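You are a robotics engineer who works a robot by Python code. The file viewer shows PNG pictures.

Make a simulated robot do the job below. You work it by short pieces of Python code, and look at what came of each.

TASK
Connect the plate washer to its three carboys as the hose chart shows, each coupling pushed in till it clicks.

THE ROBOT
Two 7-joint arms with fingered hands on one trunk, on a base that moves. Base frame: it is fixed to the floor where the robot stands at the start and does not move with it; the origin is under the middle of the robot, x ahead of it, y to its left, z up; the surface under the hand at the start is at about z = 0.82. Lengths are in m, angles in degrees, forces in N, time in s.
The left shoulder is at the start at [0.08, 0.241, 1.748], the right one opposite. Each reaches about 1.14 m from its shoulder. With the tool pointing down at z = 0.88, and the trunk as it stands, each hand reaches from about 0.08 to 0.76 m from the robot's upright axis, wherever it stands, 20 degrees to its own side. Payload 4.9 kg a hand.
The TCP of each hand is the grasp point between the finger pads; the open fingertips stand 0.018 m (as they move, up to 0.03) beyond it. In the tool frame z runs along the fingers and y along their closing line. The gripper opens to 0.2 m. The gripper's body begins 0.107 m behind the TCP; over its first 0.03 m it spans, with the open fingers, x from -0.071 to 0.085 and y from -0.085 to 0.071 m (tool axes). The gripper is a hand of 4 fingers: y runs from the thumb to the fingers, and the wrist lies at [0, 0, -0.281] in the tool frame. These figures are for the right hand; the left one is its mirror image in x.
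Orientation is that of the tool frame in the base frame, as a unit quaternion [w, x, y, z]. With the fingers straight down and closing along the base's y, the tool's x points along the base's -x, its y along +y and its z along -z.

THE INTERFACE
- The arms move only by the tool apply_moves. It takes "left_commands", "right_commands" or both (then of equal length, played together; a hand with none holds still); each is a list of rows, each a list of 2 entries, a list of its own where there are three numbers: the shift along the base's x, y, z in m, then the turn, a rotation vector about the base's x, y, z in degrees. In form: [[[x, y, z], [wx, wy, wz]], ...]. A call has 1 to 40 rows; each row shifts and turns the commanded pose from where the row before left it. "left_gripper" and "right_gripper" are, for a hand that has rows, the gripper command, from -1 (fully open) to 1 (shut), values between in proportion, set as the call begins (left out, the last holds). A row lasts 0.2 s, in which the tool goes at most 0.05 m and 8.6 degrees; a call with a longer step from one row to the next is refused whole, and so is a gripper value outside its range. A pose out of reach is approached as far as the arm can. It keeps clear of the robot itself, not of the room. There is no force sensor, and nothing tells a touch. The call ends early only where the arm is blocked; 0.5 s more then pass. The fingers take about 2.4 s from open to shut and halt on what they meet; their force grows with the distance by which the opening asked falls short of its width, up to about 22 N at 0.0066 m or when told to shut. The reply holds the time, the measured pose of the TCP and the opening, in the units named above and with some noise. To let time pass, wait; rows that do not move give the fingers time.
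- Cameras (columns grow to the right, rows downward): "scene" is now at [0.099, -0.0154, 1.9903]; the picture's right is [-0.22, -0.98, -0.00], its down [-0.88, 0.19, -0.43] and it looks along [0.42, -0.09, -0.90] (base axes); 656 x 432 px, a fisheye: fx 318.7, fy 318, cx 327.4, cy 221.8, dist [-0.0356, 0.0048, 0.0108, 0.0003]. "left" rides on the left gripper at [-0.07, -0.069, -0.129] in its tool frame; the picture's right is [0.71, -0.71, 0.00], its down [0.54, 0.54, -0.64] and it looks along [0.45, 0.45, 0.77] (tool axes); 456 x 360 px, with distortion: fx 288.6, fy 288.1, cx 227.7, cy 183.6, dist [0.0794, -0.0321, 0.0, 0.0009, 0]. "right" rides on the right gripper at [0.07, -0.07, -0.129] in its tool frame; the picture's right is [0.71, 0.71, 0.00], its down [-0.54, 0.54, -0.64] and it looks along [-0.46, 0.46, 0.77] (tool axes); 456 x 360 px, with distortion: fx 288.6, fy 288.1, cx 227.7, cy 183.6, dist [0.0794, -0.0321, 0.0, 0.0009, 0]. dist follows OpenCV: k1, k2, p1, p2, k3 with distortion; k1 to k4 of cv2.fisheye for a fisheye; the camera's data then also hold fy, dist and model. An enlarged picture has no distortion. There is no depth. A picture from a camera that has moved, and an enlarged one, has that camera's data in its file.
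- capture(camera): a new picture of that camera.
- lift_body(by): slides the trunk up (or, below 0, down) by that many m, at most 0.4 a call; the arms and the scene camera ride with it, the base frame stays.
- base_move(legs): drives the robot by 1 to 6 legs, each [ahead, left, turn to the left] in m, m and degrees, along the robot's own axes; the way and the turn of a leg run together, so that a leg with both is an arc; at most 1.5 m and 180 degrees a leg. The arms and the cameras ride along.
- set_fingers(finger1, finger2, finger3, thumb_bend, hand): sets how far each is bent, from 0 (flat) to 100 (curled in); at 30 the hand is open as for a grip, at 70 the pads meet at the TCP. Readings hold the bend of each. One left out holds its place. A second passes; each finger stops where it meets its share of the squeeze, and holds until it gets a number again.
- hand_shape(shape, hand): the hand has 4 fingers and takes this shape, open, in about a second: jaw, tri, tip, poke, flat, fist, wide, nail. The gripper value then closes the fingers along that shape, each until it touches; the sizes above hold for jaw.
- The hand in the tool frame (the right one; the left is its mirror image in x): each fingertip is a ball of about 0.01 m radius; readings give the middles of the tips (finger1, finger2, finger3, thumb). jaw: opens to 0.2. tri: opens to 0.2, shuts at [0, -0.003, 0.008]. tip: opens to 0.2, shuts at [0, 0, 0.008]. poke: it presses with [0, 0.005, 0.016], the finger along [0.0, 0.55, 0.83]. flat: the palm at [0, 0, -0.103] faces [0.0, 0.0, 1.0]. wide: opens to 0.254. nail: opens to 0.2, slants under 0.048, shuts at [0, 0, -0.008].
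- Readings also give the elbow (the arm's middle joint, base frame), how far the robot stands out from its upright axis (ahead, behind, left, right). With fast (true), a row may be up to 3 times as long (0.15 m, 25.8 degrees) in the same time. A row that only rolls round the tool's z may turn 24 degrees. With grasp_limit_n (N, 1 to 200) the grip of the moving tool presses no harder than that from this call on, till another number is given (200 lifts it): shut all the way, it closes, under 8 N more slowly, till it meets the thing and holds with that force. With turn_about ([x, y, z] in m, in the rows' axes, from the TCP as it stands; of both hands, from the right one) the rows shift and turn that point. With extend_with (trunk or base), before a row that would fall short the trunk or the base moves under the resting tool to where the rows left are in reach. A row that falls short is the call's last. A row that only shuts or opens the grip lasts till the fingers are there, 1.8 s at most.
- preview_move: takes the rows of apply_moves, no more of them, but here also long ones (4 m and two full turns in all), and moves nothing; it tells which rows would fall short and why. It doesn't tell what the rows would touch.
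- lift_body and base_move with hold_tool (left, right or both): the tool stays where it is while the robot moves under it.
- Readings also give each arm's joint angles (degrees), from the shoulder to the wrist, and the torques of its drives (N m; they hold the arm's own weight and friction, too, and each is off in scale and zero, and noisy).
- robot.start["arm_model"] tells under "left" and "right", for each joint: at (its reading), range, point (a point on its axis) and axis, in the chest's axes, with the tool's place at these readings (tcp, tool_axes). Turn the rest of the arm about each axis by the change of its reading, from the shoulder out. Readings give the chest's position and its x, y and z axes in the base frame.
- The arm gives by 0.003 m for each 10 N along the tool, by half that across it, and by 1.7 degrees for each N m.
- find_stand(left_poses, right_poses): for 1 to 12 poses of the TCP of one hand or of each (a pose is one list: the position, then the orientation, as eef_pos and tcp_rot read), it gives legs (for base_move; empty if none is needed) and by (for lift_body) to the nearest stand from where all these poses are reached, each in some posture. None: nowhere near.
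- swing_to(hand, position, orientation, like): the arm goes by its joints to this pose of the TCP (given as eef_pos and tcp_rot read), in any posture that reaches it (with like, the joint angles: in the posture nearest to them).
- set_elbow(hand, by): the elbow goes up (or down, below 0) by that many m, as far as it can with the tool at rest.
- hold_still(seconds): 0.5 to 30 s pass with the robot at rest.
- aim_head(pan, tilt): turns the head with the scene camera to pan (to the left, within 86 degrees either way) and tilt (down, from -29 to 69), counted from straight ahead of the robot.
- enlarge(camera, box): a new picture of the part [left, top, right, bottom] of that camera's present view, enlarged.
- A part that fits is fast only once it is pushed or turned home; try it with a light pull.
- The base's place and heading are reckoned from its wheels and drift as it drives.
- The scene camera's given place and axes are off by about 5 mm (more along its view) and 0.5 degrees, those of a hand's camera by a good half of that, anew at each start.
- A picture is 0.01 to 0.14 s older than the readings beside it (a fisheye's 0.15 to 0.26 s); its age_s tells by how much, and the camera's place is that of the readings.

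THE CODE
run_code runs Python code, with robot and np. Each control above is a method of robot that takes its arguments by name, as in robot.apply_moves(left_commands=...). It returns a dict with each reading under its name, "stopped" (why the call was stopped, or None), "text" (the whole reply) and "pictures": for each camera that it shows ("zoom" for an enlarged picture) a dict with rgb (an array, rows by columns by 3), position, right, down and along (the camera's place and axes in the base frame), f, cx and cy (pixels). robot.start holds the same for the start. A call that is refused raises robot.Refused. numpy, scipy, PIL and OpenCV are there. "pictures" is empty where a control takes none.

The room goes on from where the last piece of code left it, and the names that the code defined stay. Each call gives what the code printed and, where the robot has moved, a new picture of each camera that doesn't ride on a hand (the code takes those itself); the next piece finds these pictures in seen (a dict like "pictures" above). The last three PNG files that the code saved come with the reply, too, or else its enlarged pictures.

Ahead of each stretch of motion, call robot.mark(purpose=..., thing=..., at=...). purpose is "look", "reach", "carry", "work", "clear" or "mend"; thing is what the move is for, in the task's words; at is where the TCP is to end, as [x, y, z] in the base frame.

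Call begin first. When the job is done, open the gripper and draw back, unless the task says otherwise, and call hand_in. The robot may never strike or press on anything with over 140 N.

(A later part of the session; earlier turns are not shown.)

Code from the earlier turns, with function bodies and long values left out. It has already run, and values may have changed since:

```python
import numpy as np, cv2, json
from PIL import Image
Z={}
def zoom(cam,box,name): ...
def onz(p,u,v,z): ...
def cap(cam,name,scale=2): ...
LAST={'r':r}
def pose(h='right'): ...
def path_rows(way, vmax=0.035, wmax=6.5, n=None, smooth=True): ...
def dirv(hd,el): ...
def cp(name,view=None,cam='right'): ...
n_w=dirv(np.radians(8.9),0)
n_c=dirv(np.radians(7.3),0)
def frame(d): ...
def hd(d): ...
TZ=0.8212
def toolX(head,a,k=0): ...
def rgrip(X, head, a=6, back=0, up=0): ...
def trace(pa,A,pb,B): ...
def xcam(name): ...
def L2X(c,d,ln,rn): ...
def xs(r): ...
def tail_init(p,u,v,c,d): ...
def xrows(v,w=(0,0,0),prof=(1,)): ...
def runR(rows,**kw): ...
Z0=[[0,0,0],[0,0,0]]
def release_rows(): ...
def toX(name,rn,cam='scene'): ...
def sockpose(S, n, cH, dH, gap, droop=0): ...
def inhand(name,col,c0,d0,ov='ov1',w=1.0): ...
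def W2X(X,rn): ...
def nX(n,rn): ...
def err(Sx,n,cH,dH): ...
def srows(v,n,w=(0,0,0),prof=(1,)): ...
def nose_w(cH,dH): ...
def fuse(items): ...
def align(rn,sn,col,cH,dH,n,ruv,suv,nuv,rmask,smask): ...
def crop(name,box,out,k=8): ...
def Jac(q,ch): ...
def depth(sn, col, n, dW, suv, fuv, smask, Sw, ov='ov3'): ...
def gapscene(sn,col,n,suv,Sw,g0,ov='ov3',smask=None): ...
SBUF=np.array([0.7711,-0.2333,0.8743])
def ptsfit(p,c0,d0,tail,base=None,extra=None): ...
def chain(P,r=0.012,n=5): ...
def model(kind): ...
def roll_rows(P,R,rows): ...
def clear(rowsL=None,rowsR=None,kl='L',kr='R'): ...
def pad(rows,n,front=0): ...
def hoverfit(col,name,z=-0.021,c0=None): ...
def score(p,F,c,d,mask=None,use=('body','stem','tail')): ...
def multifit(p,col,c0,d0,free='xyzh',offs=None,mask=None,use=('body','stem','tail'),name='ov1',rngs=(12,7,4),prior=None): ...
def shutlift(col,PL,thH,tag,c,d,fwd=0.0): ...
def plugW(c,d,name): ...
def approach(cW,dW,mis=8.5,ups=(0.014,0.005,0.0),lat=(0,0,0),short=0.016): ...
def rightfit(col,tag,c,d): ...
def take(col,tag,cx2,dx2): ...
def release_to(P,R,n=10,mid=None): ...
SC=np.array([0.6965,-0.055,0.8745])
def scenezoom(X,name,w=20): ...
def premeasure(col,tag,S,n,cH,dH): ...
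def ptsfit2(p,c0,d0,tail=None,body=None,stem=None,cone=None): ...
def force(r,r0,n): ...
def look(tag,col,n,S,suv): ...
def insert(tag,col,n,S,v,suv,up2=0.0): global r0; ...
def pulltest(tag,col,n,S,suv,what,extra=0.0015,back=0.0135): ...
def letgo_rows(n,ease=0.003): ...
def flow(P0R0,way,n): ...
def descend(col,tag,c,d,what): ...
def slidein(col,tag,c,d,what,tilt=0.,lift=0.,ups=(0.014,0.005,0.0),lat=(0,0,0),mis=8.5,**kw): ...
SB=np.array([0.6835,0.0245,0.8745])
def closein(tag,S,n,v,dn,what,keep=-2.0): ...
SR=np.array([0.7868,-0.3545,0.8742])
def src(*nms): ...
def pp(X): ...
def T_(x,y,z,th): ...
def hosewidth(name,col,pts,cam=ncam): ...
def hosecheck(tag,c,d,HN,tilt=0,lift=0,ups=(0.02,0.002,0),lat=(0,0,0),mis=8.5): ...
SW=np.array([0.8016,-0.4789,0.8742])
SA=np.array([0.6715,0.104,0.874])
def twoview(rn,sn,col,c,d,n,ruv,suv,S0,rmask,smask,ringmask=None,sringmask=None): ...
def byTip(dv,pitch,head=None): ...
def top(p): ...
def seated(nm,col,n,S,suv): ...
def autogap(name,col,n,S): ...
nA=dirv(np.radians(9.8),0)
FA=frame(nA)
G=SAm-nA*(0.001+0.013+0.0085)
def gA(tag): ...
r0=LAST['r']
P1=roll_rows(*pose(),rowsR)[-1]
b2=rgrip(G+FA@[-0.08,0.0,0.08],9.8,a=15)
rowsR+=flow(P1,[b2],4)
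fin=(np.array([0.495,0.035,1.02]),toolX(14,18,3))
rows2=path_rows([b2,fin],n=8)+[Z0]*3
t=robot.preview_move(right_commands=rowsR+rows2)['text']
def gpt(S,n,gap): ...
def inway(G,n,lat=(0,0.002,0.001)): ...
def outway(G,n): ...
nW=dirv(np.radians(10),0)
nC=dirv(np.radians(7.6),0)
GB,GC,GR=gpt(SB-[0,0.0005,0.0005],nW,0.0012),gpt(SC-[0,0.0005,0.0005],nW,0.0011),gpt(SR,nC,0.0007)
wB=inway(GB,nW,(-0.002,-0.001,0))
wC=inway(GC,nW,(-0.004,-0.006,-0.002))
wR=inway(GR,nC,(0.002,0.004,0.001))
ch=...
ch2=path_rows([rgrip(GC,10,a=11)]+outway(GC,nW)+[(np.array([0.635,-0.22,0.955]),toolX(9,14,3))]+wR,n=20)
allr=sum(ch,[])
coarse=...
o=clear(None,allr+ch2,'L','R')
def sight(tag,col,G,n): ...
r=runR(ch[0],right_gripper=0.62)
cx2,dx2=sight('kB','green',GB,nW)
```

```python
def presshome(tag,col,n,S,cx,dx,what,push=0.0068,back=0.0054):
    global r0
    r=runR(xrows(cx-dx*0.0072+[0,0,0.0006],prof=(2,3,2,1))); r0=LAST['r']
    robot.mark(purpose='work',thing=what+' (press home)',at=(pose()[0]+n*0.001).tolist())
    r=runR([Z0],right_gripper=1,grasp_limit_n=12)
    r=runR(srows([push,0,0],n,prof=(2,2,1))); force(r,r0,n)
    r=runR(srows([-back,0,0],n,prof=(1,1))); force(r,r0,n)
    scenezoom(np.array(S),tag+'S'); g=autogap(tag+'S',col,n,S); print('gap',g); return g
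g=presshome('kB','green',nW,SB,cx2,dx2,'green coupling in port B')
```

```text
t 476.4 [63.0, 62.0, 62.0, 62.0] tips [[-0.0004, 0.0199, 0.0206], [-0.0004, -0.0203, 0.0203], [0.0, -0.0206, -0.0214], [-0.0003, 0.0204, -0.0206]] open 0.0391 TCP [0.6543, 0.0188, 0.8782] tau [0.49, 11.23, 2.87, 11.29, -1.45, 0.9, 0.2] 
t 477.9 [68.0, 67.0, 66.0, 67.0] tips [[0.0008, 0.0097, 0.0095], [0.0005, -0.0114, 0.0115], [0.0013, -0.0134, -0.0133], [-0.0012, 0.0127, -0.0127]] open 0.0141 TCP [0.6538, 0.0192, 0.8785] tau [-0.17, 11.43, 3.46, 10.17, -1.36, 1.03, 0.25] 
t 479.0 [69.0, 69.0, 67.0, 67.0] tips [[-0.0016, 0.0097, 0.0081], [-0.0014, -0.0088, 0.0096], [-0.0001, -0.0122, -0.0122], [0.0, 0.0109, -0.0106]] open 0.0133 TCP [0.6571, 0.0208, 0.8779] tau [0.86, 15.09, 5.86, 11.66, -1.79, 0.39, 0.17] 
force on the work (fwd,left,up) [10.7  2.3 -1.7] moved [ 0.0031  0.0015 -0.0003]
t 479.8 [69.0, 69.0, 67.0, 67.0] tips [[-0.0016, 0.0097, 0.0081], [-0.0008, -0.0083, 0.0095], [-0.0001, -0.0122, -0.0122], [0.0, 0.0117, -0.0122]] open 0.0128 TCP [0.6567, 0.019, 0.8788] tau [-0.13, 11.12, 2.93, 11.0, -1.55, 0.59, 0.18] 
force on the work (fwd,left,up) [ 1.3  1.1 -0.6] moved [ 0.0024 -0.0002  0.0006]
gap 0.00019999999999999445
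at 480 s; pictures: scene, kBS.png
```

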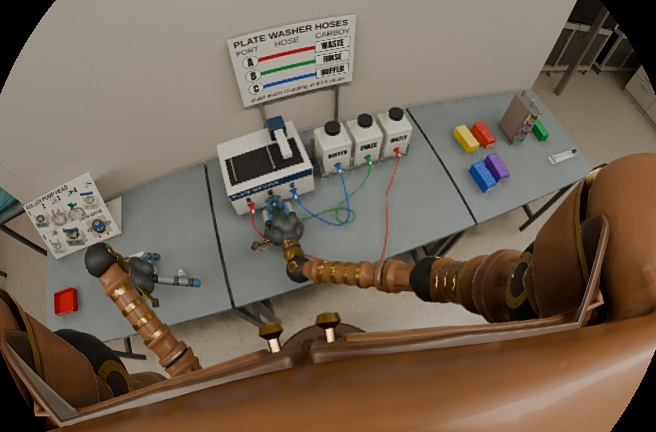

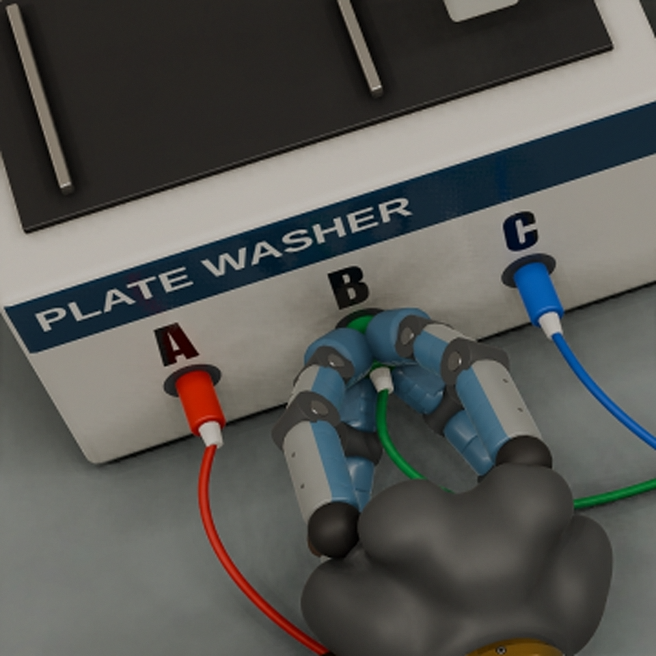

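```python
rowsR=[Z0]*2+path_rows([pose()]+outway(GB,nW)+wC,n=15)
robot.mark(purpose='reach',thing='blue coupling in port C (stands 1 mm out)',at=rgrip(GC,10,a=11)[0].tolist())
t=robot.preview_move(right_commands=rowsR)['text']; print(t[:40])
if t.startswith('every'):
    r=runR(rowsR,right_gripper=0.62); print(r['stopped'],r['right_joint angles'])
    scenezoom(SB,'kB2'); print('B',autogap('kB2','green',n_w,SB))
    cx2,dx2=sight('kC','blue',GC,nW)
```

```text
every row is in reach
right fingertips a
t 484.2 [62.0, 62.0, 62.0, 63.0] tips [[0.0005, 0.021, 0.0204], [0.0014, -0.0209, 0.0206], [0.0004, -0.0207, -0.0216], [0.0001, 0.0208, -0.0194]] open 0.0374 TCP [0.6495, -0.0636, 0.8791] tau [0.18, 10.7, 4.57, 10.33, -1.41, 1.01, 0.17] 
None [49.6, 26.5, -125.9, 70.9, 105.1, 54.8, -13.0]
B 0.0002999999999999943
expected [0.0262 0.0017 0.0033] -0.0 11.0
fit [0.0234 0.0025 0.0027] head -0.6 el 10.6 med 0.26 n 165
at 484 s; pictures: scene, kCe.png, kCd.png, ov1.png
```

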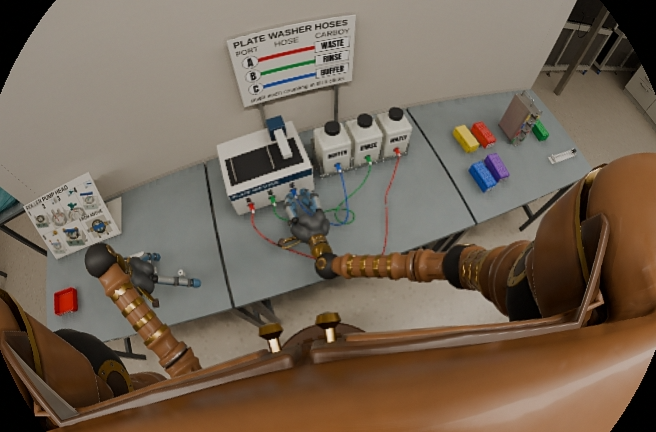

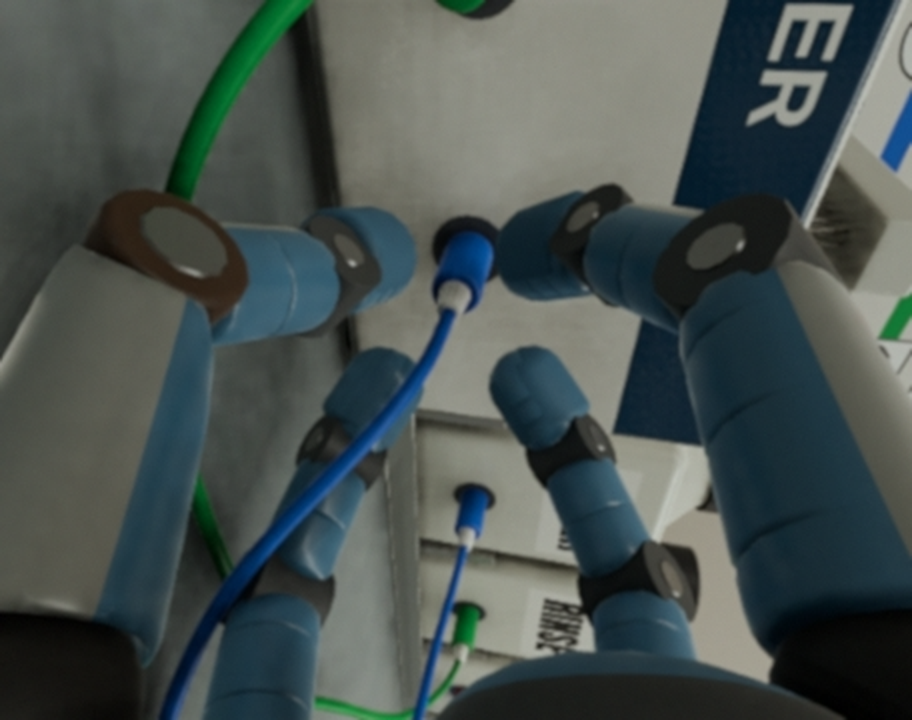

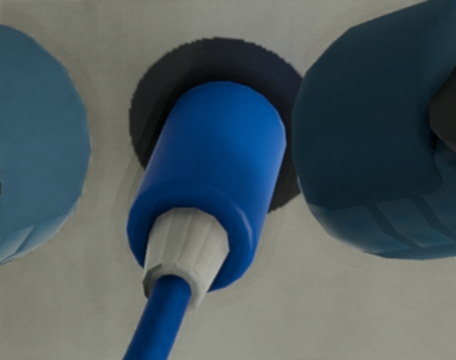

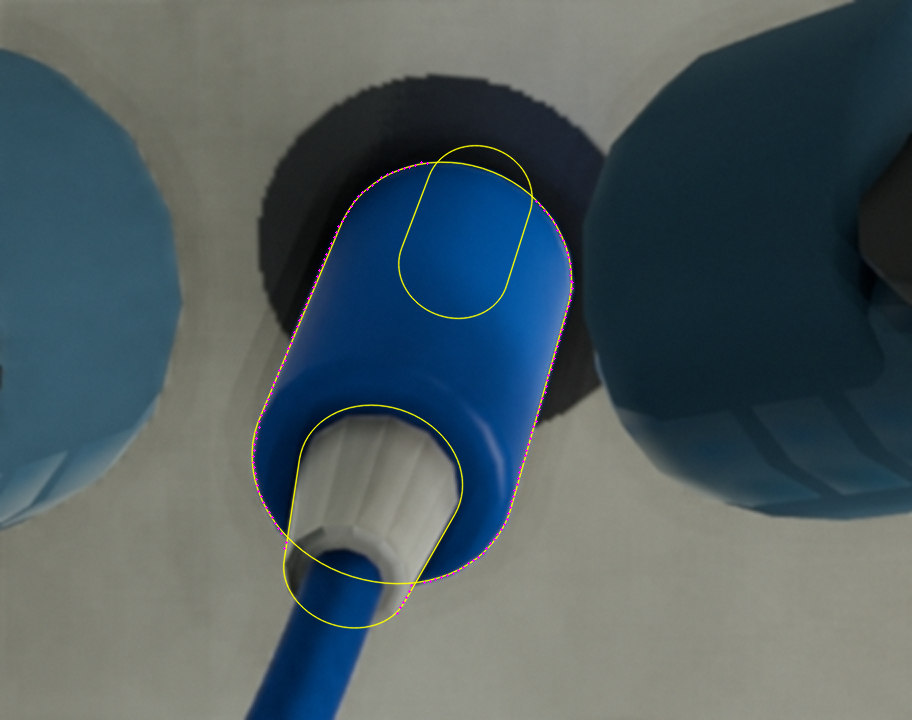

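```python
g=presshome('kC','blue',nW,SC,cx2,dx2,'blue coupling in port C',push=0.0078,back=0.0058)
```

```text
t 485.4 [62.0, 62.0, 62.0, 63.0] tips [[0.0005, 0.021, 0.0204], [0.0014, -0.0209, 0.0206], [0.0004, -0.0207, -0.0216], [0.0001, 0.0208, -0.0194]] open 0.0374 TCP [0.666, -0.0607, 0.8772] tau [-0.29, 11.53, 4.79, 9.45, -1.55, 1.1, 0.2] 
t 486.9 [68.0, 68.0, 68.0, 68.0] tips [[-0.0003, 0.0095, 0.0094], [0.0001, -0.0114, 0.0104], [-0.0002, -0.0102, -0.0115], [-0.0001, 0.0109, -0.0102]] open 0.0103 TCP [0.6663, -0.0605, 0.8773] tau [0.35, 12.07, 4.82, 9.97, -1.56, 1.27, 0.23] 
t 487.9 [69.0, 68.0, 68.0, 68.0] tips [[-0.0003, 0.0095, 0.0094], [-0.0001, -0.011, 0.0091], [-0.0002, -0.0102, -0.0115], [-0.0001, 0.0109, -0.0102]] open 0.01 TCP [0.6685, -0.0589, 0.8775] tau [1.84, 18.3, 9.56, 10.18, -1.95, 1.55, 0.16] 
force on the work (fwd,left,up) [14.5 -0.2 -0. ] moved [0.0028 0.0013 0.0003]
t 488.5 [69.0, 68.0, 68.0, 68.0] tips [[-0.0003, 0.0095, 0.0094], [-0.0001, -0.011, 0.0091], [-0.0002, -0.0102, -0.0115], [0.0012, 0.0107, -0.0104]] open 0.0099 TCP [0.668, -0.0591, 0.8776] tau [0.69, 13.39, 6.18, 10.01, -1.56, 1.47, 0.16] 
force on the work (fwd,left,up) [ 2.6 -0.9  0.6] moved [0.0022 0.0012 0.0004]
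gap -0.0004000000000000045
at 489 s; pictures: scene, kCS.png
```

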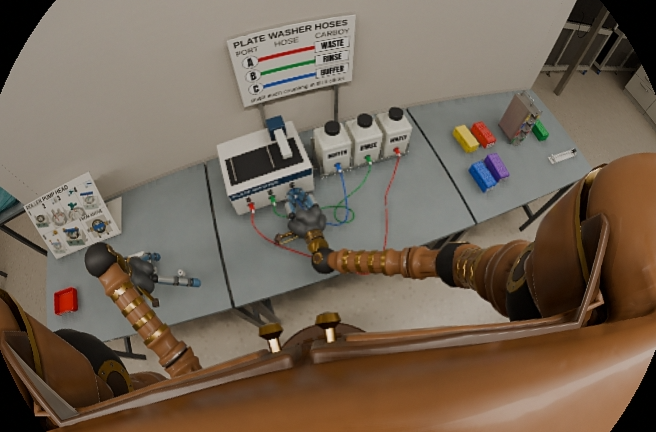

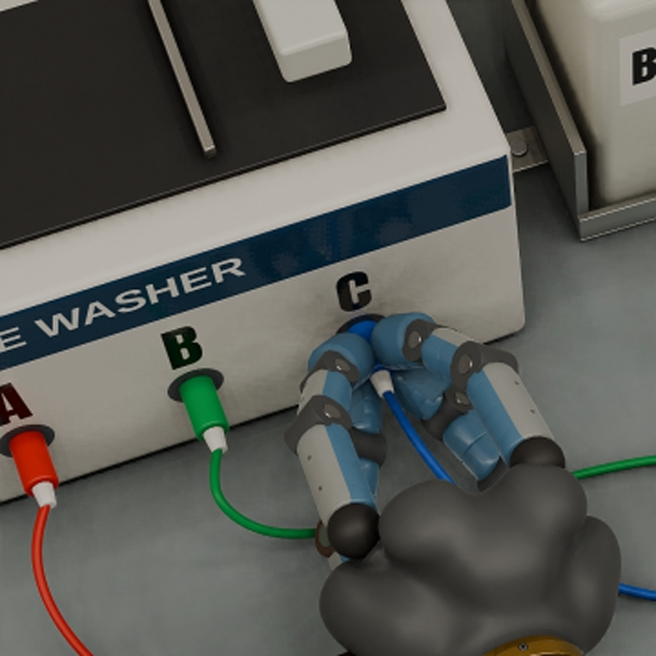

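```python
wR=inway(GR,nC,(0.003,0.006,0.002))
rowsR=[Z0]*2+path_rows([pose()]+outway(GC,nW)+[(np.array([0.625,-0.21,0.955]),toolX(9,14,3))]+wR,n=22)
robot.mark(purpose='reach',thing='green coupling in RINSE (stands 0.7 mm out)',at=rgrip(GR,7.6,a=11)[0].tolist())
o=clear(None,rowsR,'L','R'); t=robot.preview_move(right_commands=rowsR)['text']; print(t[:140])
if t.startswith('every'):
    r=runR(rowsR,right_gripper=0.62); print(r['stopped'],r['right_joint angles'])
    scenezoom(SC,'kC2'); print('C',autogap('kC2','blue',n_w,SC))
    cx2,dx2=sight('kR','green',GR,nC)
```

```text
min clearance hands 0.261  L-washer 0.302  R-washer 0.003  L-bench 0.185  R-bench 0.002 at rows [6 0 0 0 0]
every row is in reach
right fingertips at the last pose, as now bent (base frame): [[0.749, -0.347, 0.888], [0.752, -0.368, 0.887], [0.748, 
t 494.4 [62.0, 62.0, 62.0, 62.0] tips [[0.0004, 0.0202, 0.0204], [0.0001, -0.0203, 0.0199], [-0.0004, -0.0204, -0.0206], [0.0002, 0.0197, -0.0202]] open 0.0376 TCP [0.7407, -0.358, 0.8797] tau [0.66, 21.5, 8.25, 5.57, -0.36, 1.82, 0.12] 
None [64.4, 42.2, -130.0, 63.2, 90.5, 42.3, 16.6]
C -0.00020000000000000486
expected [ 0.0257 -0.0021  0.0034] -0.3 11.0
fit [ 0.0215 -0.0014  0.0003] head 0.0 el 16.0 med 0.50 n 150
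at 494 s; pictures: scene, kRe.png, kRd.png, ov1.png
```

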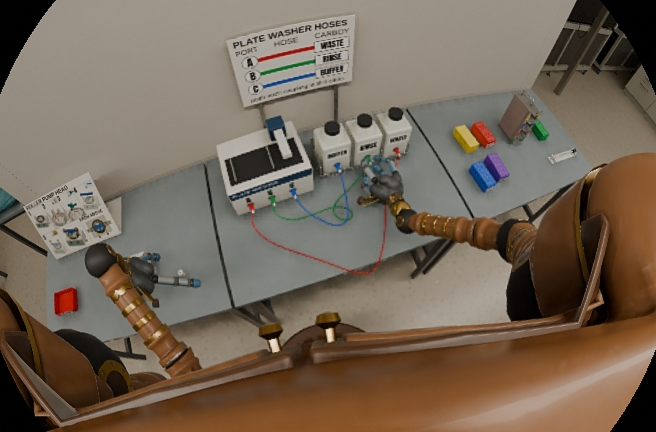

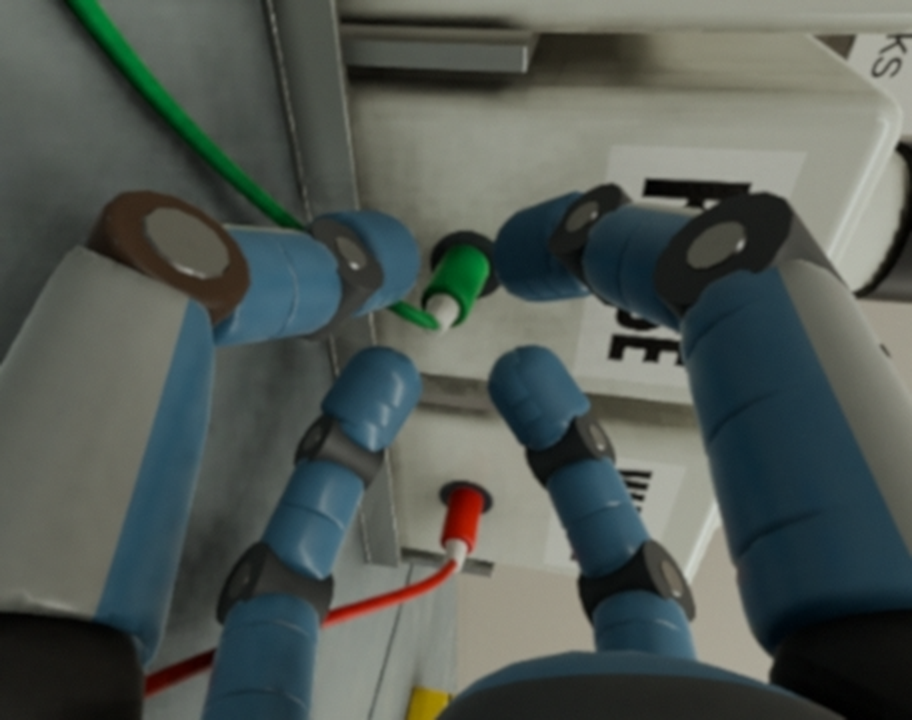

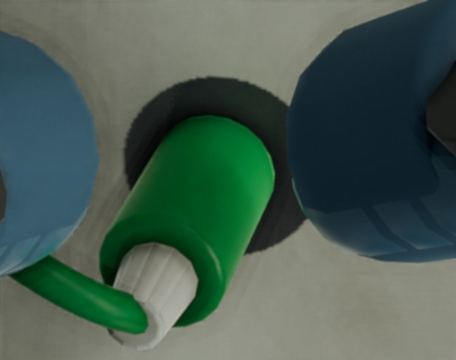

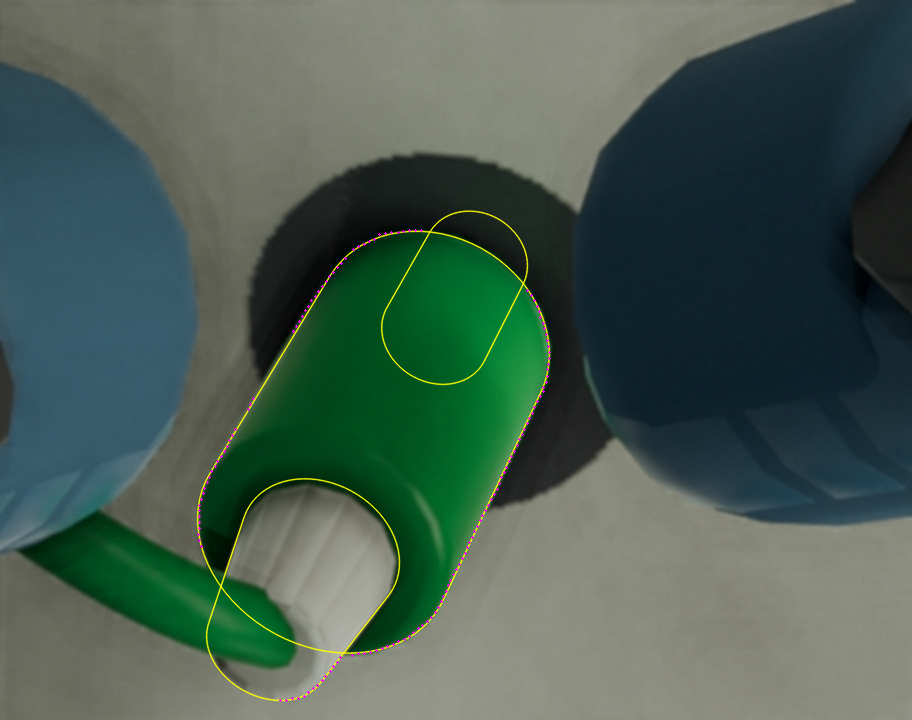

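```python
scenezoom(np.array([0.73,-0.34,0.86]),'kR0',w=30); print(autogap('kR0','green',n_c,SR))
pc=cp('end5',cam='scene'); qc=cp('end6',cam='right')
A_=[(482,245),(480,265),(472,285),(455,307),(430,330),(405,352),(385,375)]
B_=np.array([(368,570),(355,578),(335,582),(310,579),(290,571),(272,560),(240,530),(208,490)])/2
print('hose before',[(np.round(x,3).tolist(),e) for x,e in trace(pc,A_,qc,B_)])
ps=cp('fRINSE',cam='scene'); print([np.round((onz(ps,u,w,z)-SR)@frame(nC),3).tolist() for u,w,z in [(388,400,0.873),(384,450,0.863),(368,500,0.85),(335,550,0.838),(280,600,0.828)]])
```

```text
0.0014999999999999918
hose before [([0.751, -0.361, 0.87], 0.0001), ([0.73, -0.353, 0.861], 0.0003), ([0.711, -0.339, 0.85], 0.0002), ([0.686, -0.312, 0.847], 0.0), ([0.655, -0.272, 0.858], 0.0), ([0.625, -0.234, 0.872], 0.0), ([0.602, -0.204, 0.872], 0.002)]
[[-0.037, 0.001, -0.001], [-0.057, 0.011, -0.011], [-0.073, 0.024, -0.024], [-0.088, 0.046, -0.036], [-0.099, 0.079, -0.046]]
at 494 s; pictures: kR0.png
```

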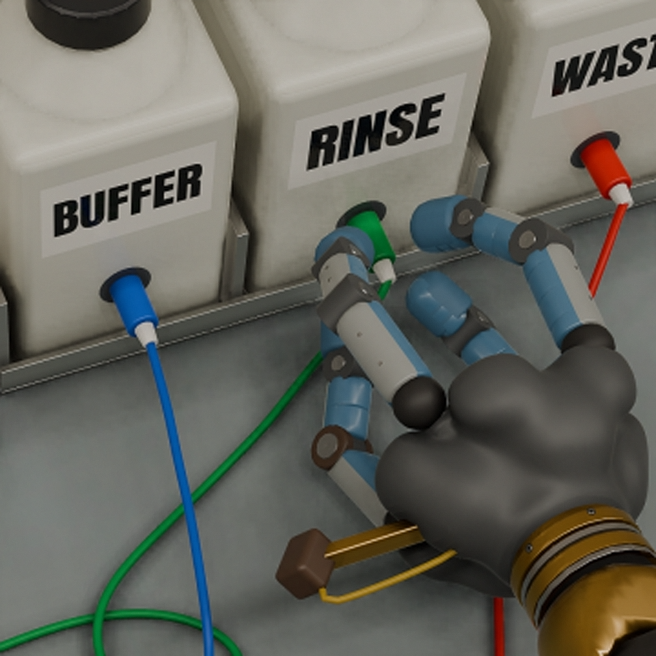

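```python
robot.mark(purpose='mend',thing='green hose at RINSE: free it from the fingertip, come down over the tail',at=(pose()[0]+nC*0.004).tolist())
rowsR=srows([-0.008,0,0.030],nC,prof=(1,2,2,1))+srows([0.010,-0.0005,0],nC,prof=(1,1))+srows([0.002,0,-0.030],nC,prof=(1,2,2,2,1))
r=runR(rowsR); cx2,dx2=sight('kR','green',GR,nC)
```

```text
t 497.8 [62.0, 62.0, 62.0, 62.0] tips [[0.0004, 0.0202, 0.0204], [0.0001, -0.0203, 0.0199], [-0.0004, -0.0204, -0.0206], [-0.0008, 0.02, -0.0211]] open 0.039 TCP [0.7465, -0.3582, 0.8799] tau [0.75, 20.81, 6.46, 6.03, -0.65, 1.63, 0.18] 
expected [0.02   0.     0.0014] -0.1 11.3
fit [ 0.0155 -0.0002 -0.0005] head 0.1 el 13.8 med 0.48 n 144
at 498 s; pictures: scene, kRe.png, kRd.png, ov1.png
```

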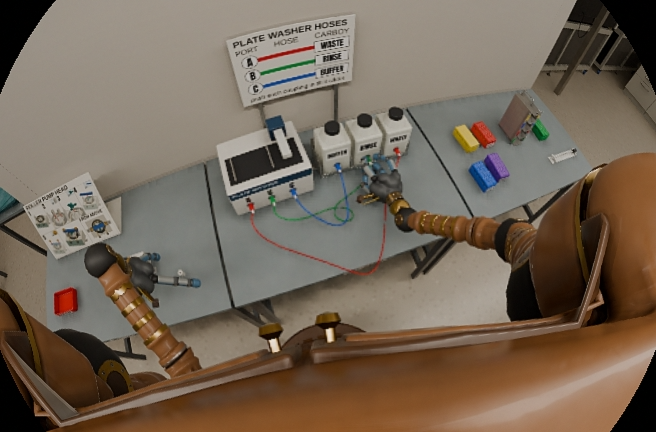

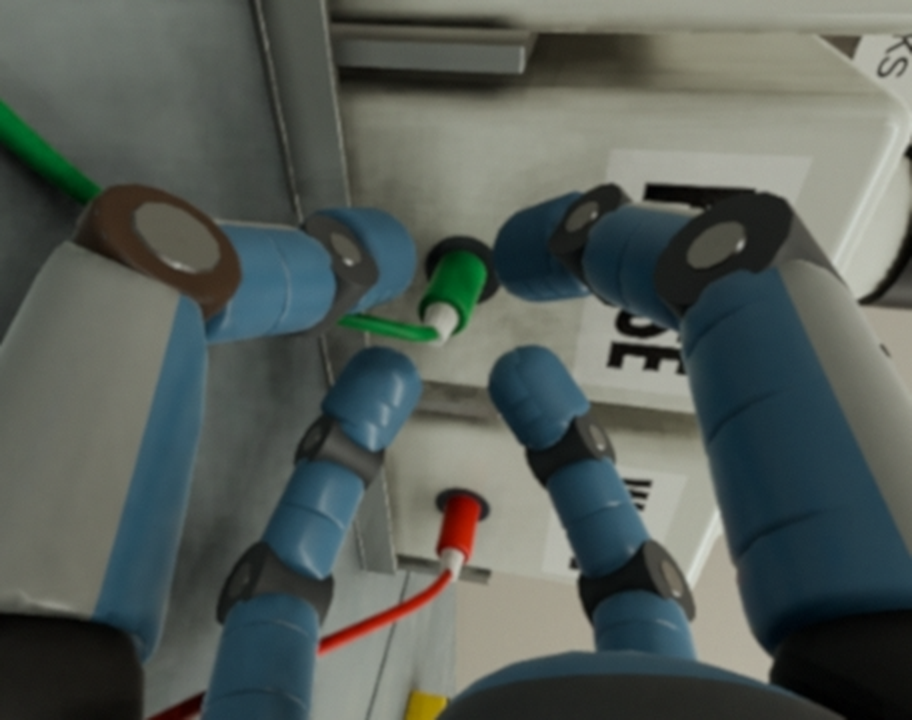

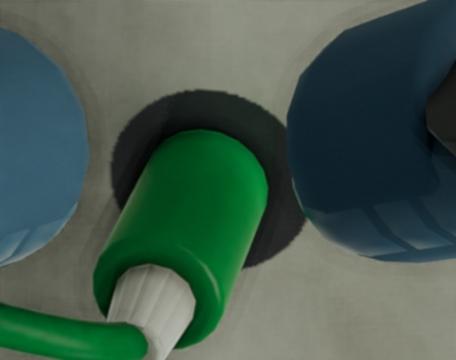

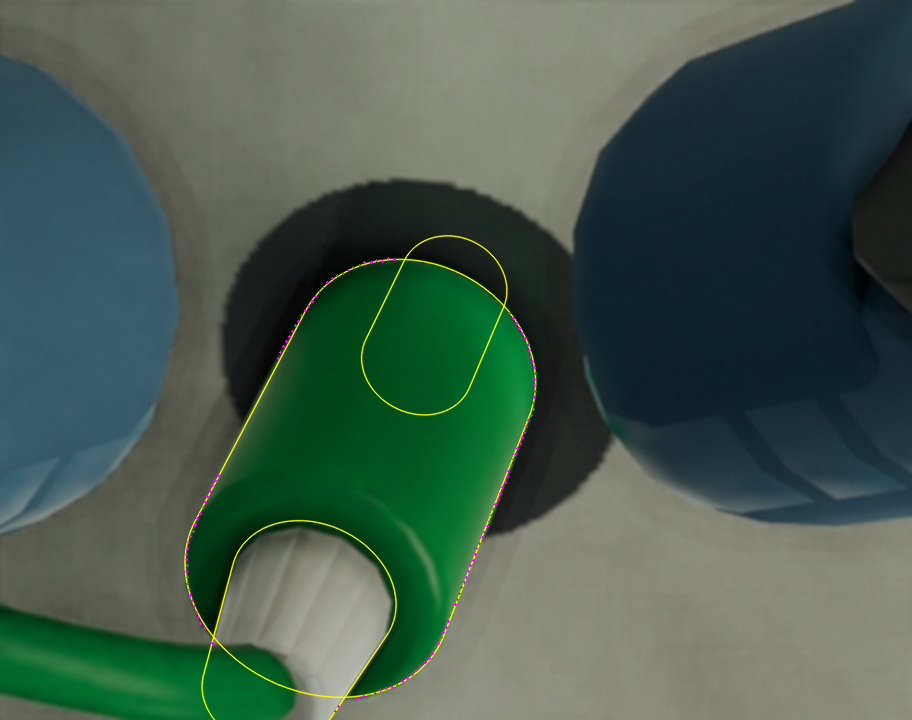

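```python
g=presshome('kR','green',nC,SR,cx2+np.array([0,0,0.0009]),dx2,'green coupling in RINSE',push=0.0076,back=0.0054)
```

```text
t 498.7 [62.0, 62.0, 62.0, 62.0] tips [[0.0004, 0.0202, 0.0204], [0.0001, -0.0203, 0.0199], [-0.0004, -0.0204, -0.0206], [-0.0008, 0.02, -0.0211]] open 0.0378 TCP [0.753, -0.3579, 0.8774] tau [0.7, 21.11, 6.63, 5.26, -0.48, 1.63, 0.14] 
t 500.2 [68.0, 67.0, 67.0, 68.0] tips [[-0.0006, 0.0095, 0.0097], [0.0007, -0.0112, 0.0122], [0.0006, -0.0121, -0.0121], [0.0012, 0.0105, -0.0111]] open 0.0105 TCP [0.7531, -0.358, 0.8774] tau [-0.34, 21.81, 7.08, 5.39, -0.74, 1.97, 0.12] 
t 501.2 [69.0, 68.0, 67.0, 68.0] tips [[-0.0013, 0.0098, 0.0095], [0.0005, -0.0115, 0.0109], [0.0001, -0.0125, -0.012], [0.0, 0.011, -0.0108]] open 0.0106 TCP [0.7585, -0.3571, 0.8773] tau [-1.74, 23.12, 9.06, 6.15, -0.81, 1.9, 0.11] 
force on the work (fwd,left,up) [ 9.6  1.  -0.3] moved [ 0.0056  0.0001 -0.0001]
t 501.8 [69.0, 68.0, 67.0, 68.0] tips [[-0.0013, 0.0098, 0.0095], [0.0005, -0.0115, 0.0109], [0.0006, -0.012, -0.0124], [0.0, 0.011, -0.0108]] open 0.0098 TCP [0.7574, -0.3589, 0.8773] tau [-0.43, 21.33, 6.37, 5.85, -0.88, 1.65, 0.13] 
force on the work (fwd,left,up) [1.  1.3 0.7] moved [ 0.0042 -0.0016 -0.0001]
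gap None
at 502 s; pictures: scene, kRS.png
```

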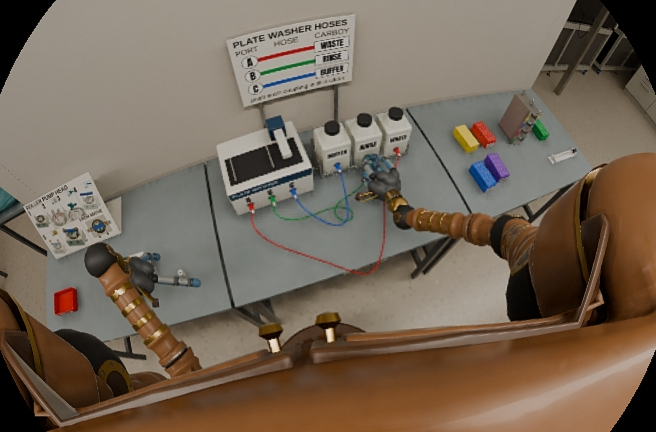

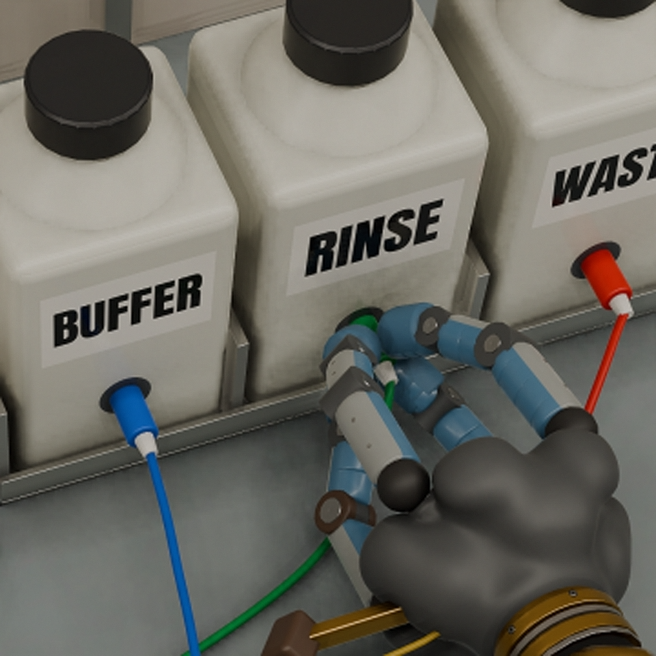

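```python
gapscene('kRS','green',n_c,(359,323),SR,0); crop('kRS',(310,285,420,375),'ov3',16)
rowsR=[Z0]*2+srows([-0.026,0,0.016],nC,prof=(1,2,3)); P1=roll_rows(*pose(),rowsR)[-1]
b2=rgrip(GR+frame(nC)@[-0.08,0.0,0.085],7.6,a=15); rowsR+=flow(P1,[b2],4)
for fin in [(np.array([0.57,-0.385,1.04]),toolX(10,18,3)),(np.array([0.59,-0.38,1.03]),toolX(5,16,3))]:
    rows2=path_rows([b2,fin],n=8)+[Z0]*3; t=robot.preview_move(right_commands=rowsR+rows2)['text']; print(t[:200])
    if t.startswith('every'): break
```

```text
ring [ 0.7902 -0.3541  0.8757] dhead 0.00 med 0.12 n 33 range 1.2285
body-to-wall gap 0.0006 ring px [359.  324.9]
every row is in reach
right fingertips at the last pose, as now bent (base frame): [[0.575, -0.372, 1.046], [0.581, -0.392, 1.048], [0.575, -0.395, 1.026], [0.57, -0.373, 1.027]]
at 502 s; pictures: scene, ov3.png
```

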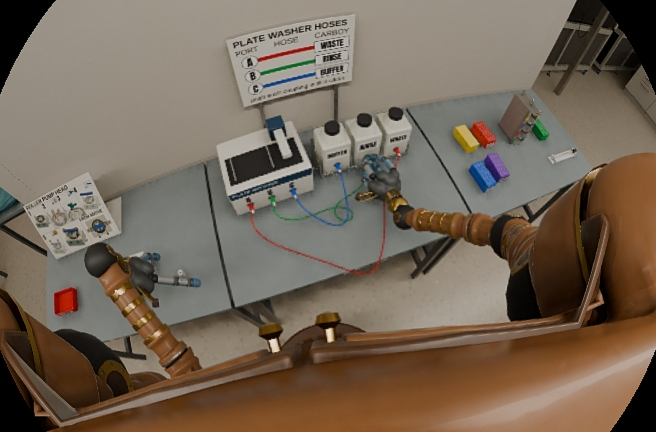

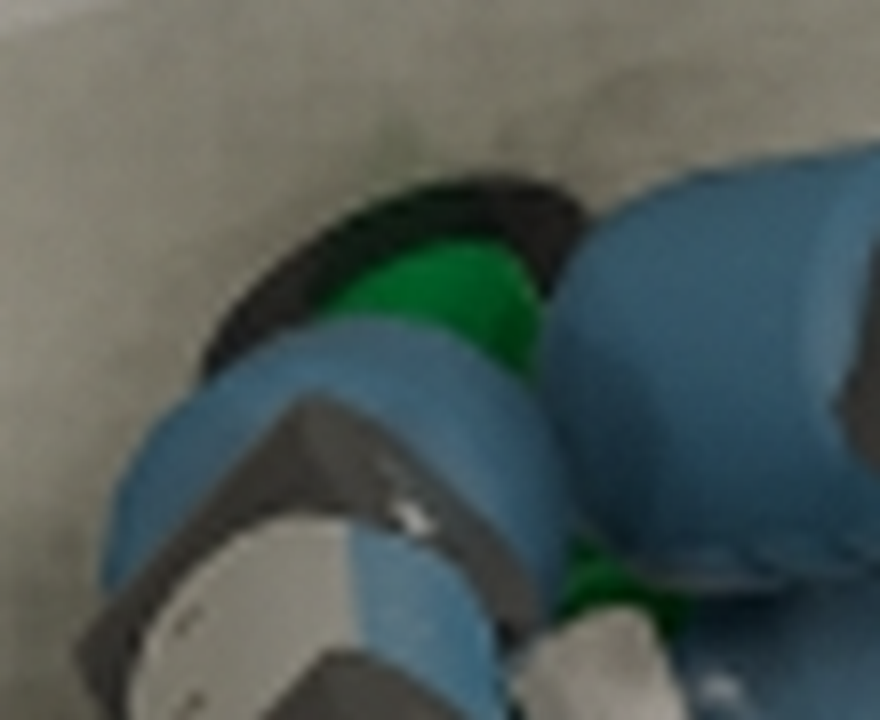

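```python
robot.mark(purpose='work',thing='green coupling in RINSE (press home)',at=(pose()[0]+nC*0.001).tolist())
r=runR(srows([0.0085,0,0.0015],nC,prof=(2,2,2,1)),right_gripper=1,grasp_limit_n=20); force(r,r0,nC)
r=runR(srows([-0.0068,0,0],nC,prof=(1,1,1))); force(r,r0,nC)
scenezoom(SR,'kRS2'); gapscene('kRS2','green',n_c,(358,323),SR,0); crop('kRS2',(310,285,420,375),'ov3',16)
```

```text
t 502.8 [70.0, 68.0, 67.0, 68.0] tips [[-0.0014, 0.0093, 0.0088], [0.0005, -0.0115, 0.0109], [-0.0009, -0.0112, -0.0115], [-0.0006, 0.0098, -0.0099]] open 0.0106 TCP [0.7584, -0.3579, 0.8781] tau [-3.26, 24.6, 11.36, 7.35, -1.09, 2.33, 0.05] 
force on the work (fwd,left,up) [16.3  1.7  0.6] moved [ 0.0054 -0.0007  0.0007]
t 503.6 [70.0, 68.0, 67.0, 68.0] tips [[-0.0014, 0.0093, 0.0088], [0.0005, -0.0115, 0.0109], [-0.0009, -0.0112, -0.0115], [-0.0006, 0.0098, -0.0099]] open 0.0106 TCP [0.7579, -0.3579, 0.8783] tau [0.02, 21.25, 6.26, 6.68, -1.09, 2.21, 0.09] 
force on the work (fwd,left,up) [-2.9  1.6  3.9] moved [ 0.0049 -0.0006  0.0009]
ring [ 0.7807 -0.3494  0.8899] dhead 0.00 med 0.12 n 32 range 1.2104
body-to-wall gap -0.0001 ring px [358.3 323.9]
at 504 s; pictures: scene, kRS2.png, ov3.png
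```

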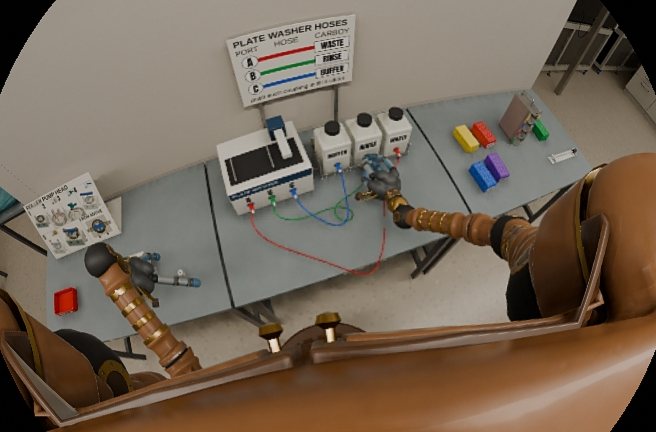

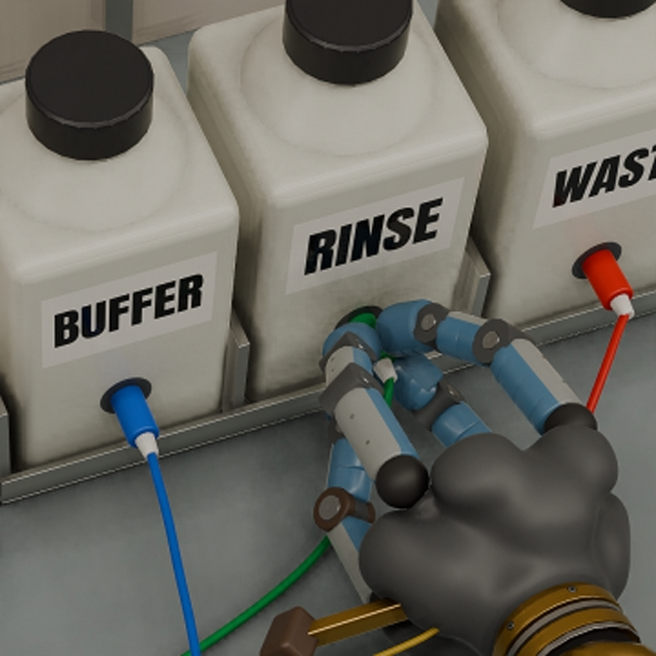

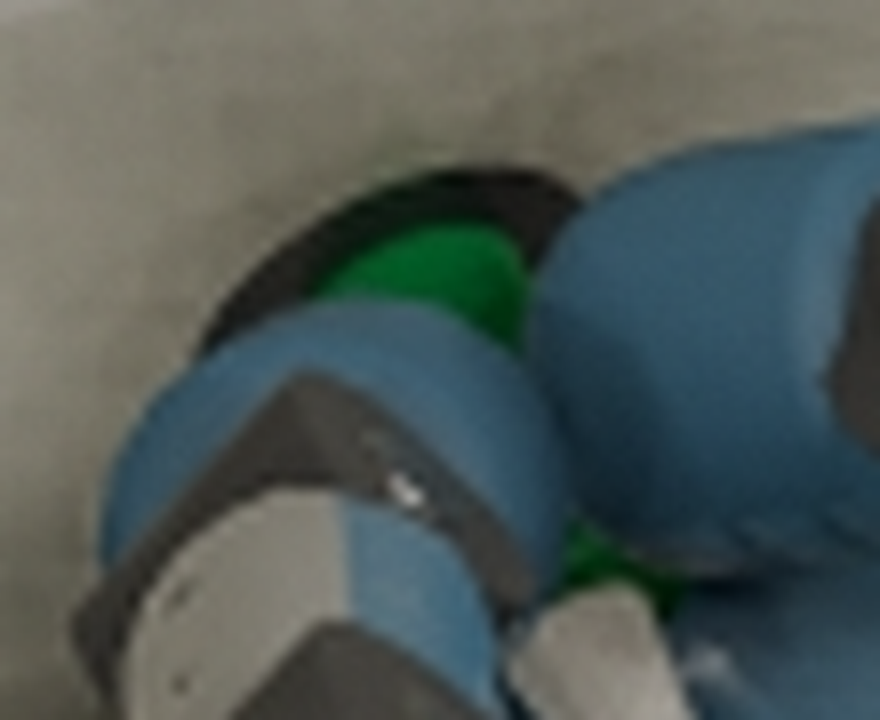

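```python
fin=(np.array([0.57,-0.385,1.04]),toolX(10,18,3))
robot.mark(purpose='clear',thing='green coupling in RINSE let go; hand drawn back and opened',at=fin[0].tolist())
r=runR(srows([0.002,-0.0003,-0.001],nC)); force(r,r0,nC)
rowsR=[Z0]*2+srows([-0.014,0,0.004],nC,prof=(1,2))+srows([-0.014,0,0.026],nC,prof=(1,1)); P1=roll_rows(*pose(),rowsR)[-1]
b2=rgrip(GR+frame(nC)@[-0.075,0.0,0.09],7.6,a=15); rowsR+=flow(P1,[b2],4); rows2=path_rows([b2,fin],n=8)+[Z0]*3
t=robot.preview_move(right_commands=rowsR+rows2)['text']; print(t[:60])
if t.startswith('every'):
    r=runR(rowsR,right_gripper=0.62)
    if not r['stopped']: r=runR(rows2,right_gripper=-1); print(r['stopped'],r['left_opening'],r['right_opening'])
    tiles=[]
    for nm,col,n,S in [('A','red',n_w,SA),('B','green',n_w,SB),('C','blue',n_w,SC),('BUFFER','blue',n_c,SBUF),('RINSE','green',n_c,SR),('WASTE','red',n_c,SW)]:
        scenezoom(np.array(S),'i'+nm); print(nm,autogap('i'+nm,col,n,S))
    scenezoom(np.array([0.66,-0.17,0.86]),'end7',w=195); cap('right','end8')
```

```text
t 504.3 [70.0, 68.0, 67.0, 68.0] tips [[-0.0014, 0.0093, 0.0088], [0.0005, -0.0115, 0.0109], [-0.0008, -0.0122, -0.0111], [-0.0006, 0.0098, -0.0099]] open 0.0106 TCP [0.758, -0.3581, 0.8781] tau [-0.04, 22.6, 8.27, 5.08, -0.67, 2.09, 0.14] 
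force on the work (fwd,left,up) [ 4.  -0.2  0.9] moved [ 0.0049 -0.0009  0.0007]
every row is in reach
right fingertips at the last pose, as 
t 507.3 [62.0, 62.0, 62.0, 62.0] tips [[-0.0003, 0.0205, 0.0197], [-0.0003, -0.0204, 0.0197], [-0.0003, -0.0204, -0.0211], [-0.0012, 0.0206, -0.0197]] open 0.0389 TCP [0.6852, -0.3671, 0.967] tau [0.22, 18.38, 8.56, 8.43, -0.96, 1.3, 0.17] 
t 509.5 [30.0, 30.0, 30.0, 30.0] tips [[0.0006, 0.0779, 0.0783], [0.0, -0.0781, 0.0773], [0.0008, -0.0778, -0.0774], [-0.0004, 0.0784, -0.0774]] open 0.1997 TCP [0.5711, -0.3845, 1.0398] tau [0.34, 19.46, 7.94, 9.82, -1.23, 0.94, 0.24] 
None 0.2001 0.1997
A 9.999999999999462e-05
B 0.00019999999999999445
C -0.00020000000000000486
BUFFER 0.00019999999999999445
RINSE 0.0007999999999999934
WASTE 0.00019999999999999445
at 510 s; pictures: scene, iWASTE.png, end7.png, end8.png
```

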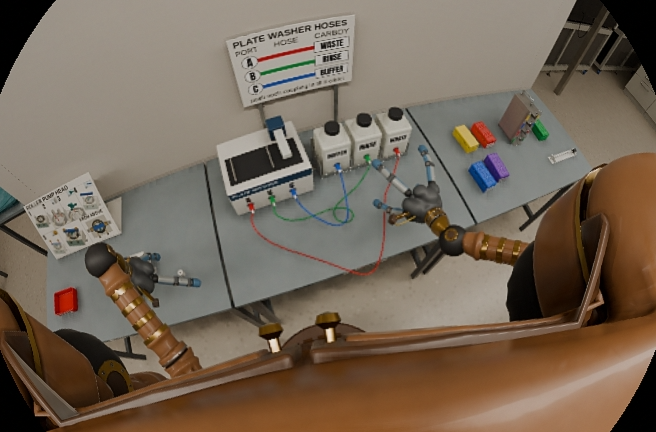

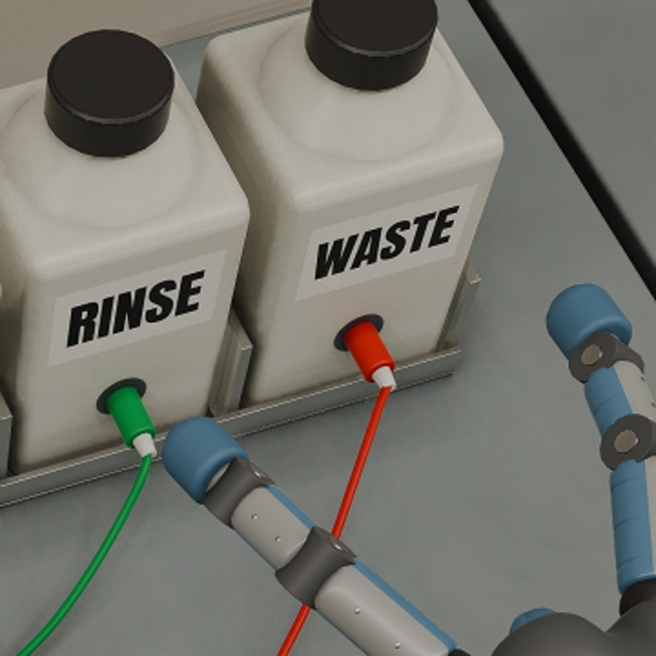

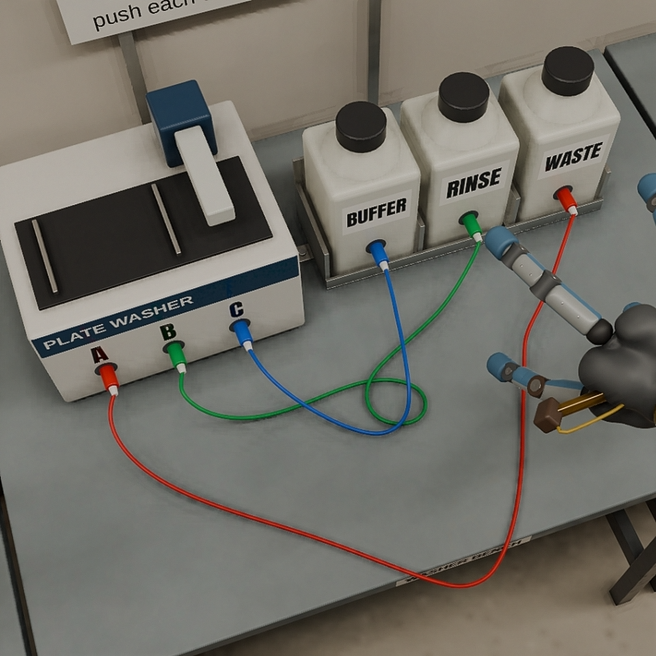

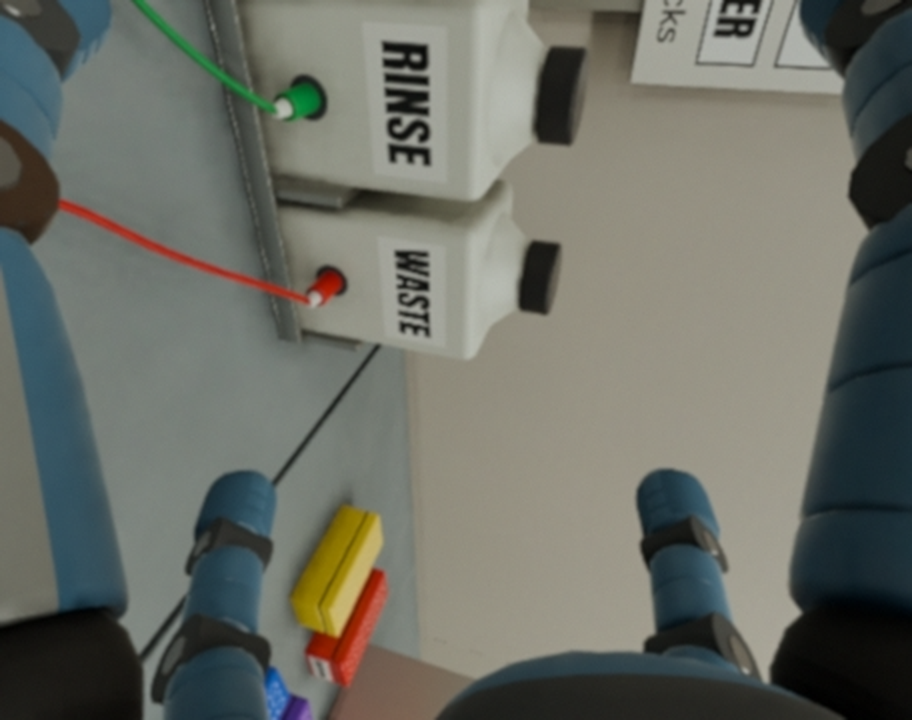

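```python
cap('right','fr'); q=cp('fr',cam='right')
for nm in('RINSE','WASTE'): Z['f'+nm]=Z['i'+nm]
tl=[seated('RINSE','green',n_c,SR+np.array([0.002,0,0]),(358,333)),seated('WASTE','red',n_c,SW,(359,331))]
Image.fromarray(np.hstack(tl)).save('six.png')
P_,R_=pose(); T=P_+np.array(LAST['r']['right_fingertips'])@R_.T; print('lowest right tip over bench',(T[:,2].min()-TZ).round(3),'nearest to a coupling',min(np.linalg.norm(t_-(S-n_c*0.036)) for t_ in T for S in(SR,SW,np.array(SBUF))).round(3))
```

```text
RINSE front face centre: gap 0.66 left 0.38 up 0.42 mm; yaw 0.4 nose-up 1.8; med 0.25
WASTE front face centre: gap -0.03 left 0.34 up 0.30 mm; yaw 0.1 nose-up -0.7; med 0.27
lowest right tip over bench 0.142 nearest to a coupling 0.217
at 510 s; pictures: frWASTE.png, t.png, six.png
```

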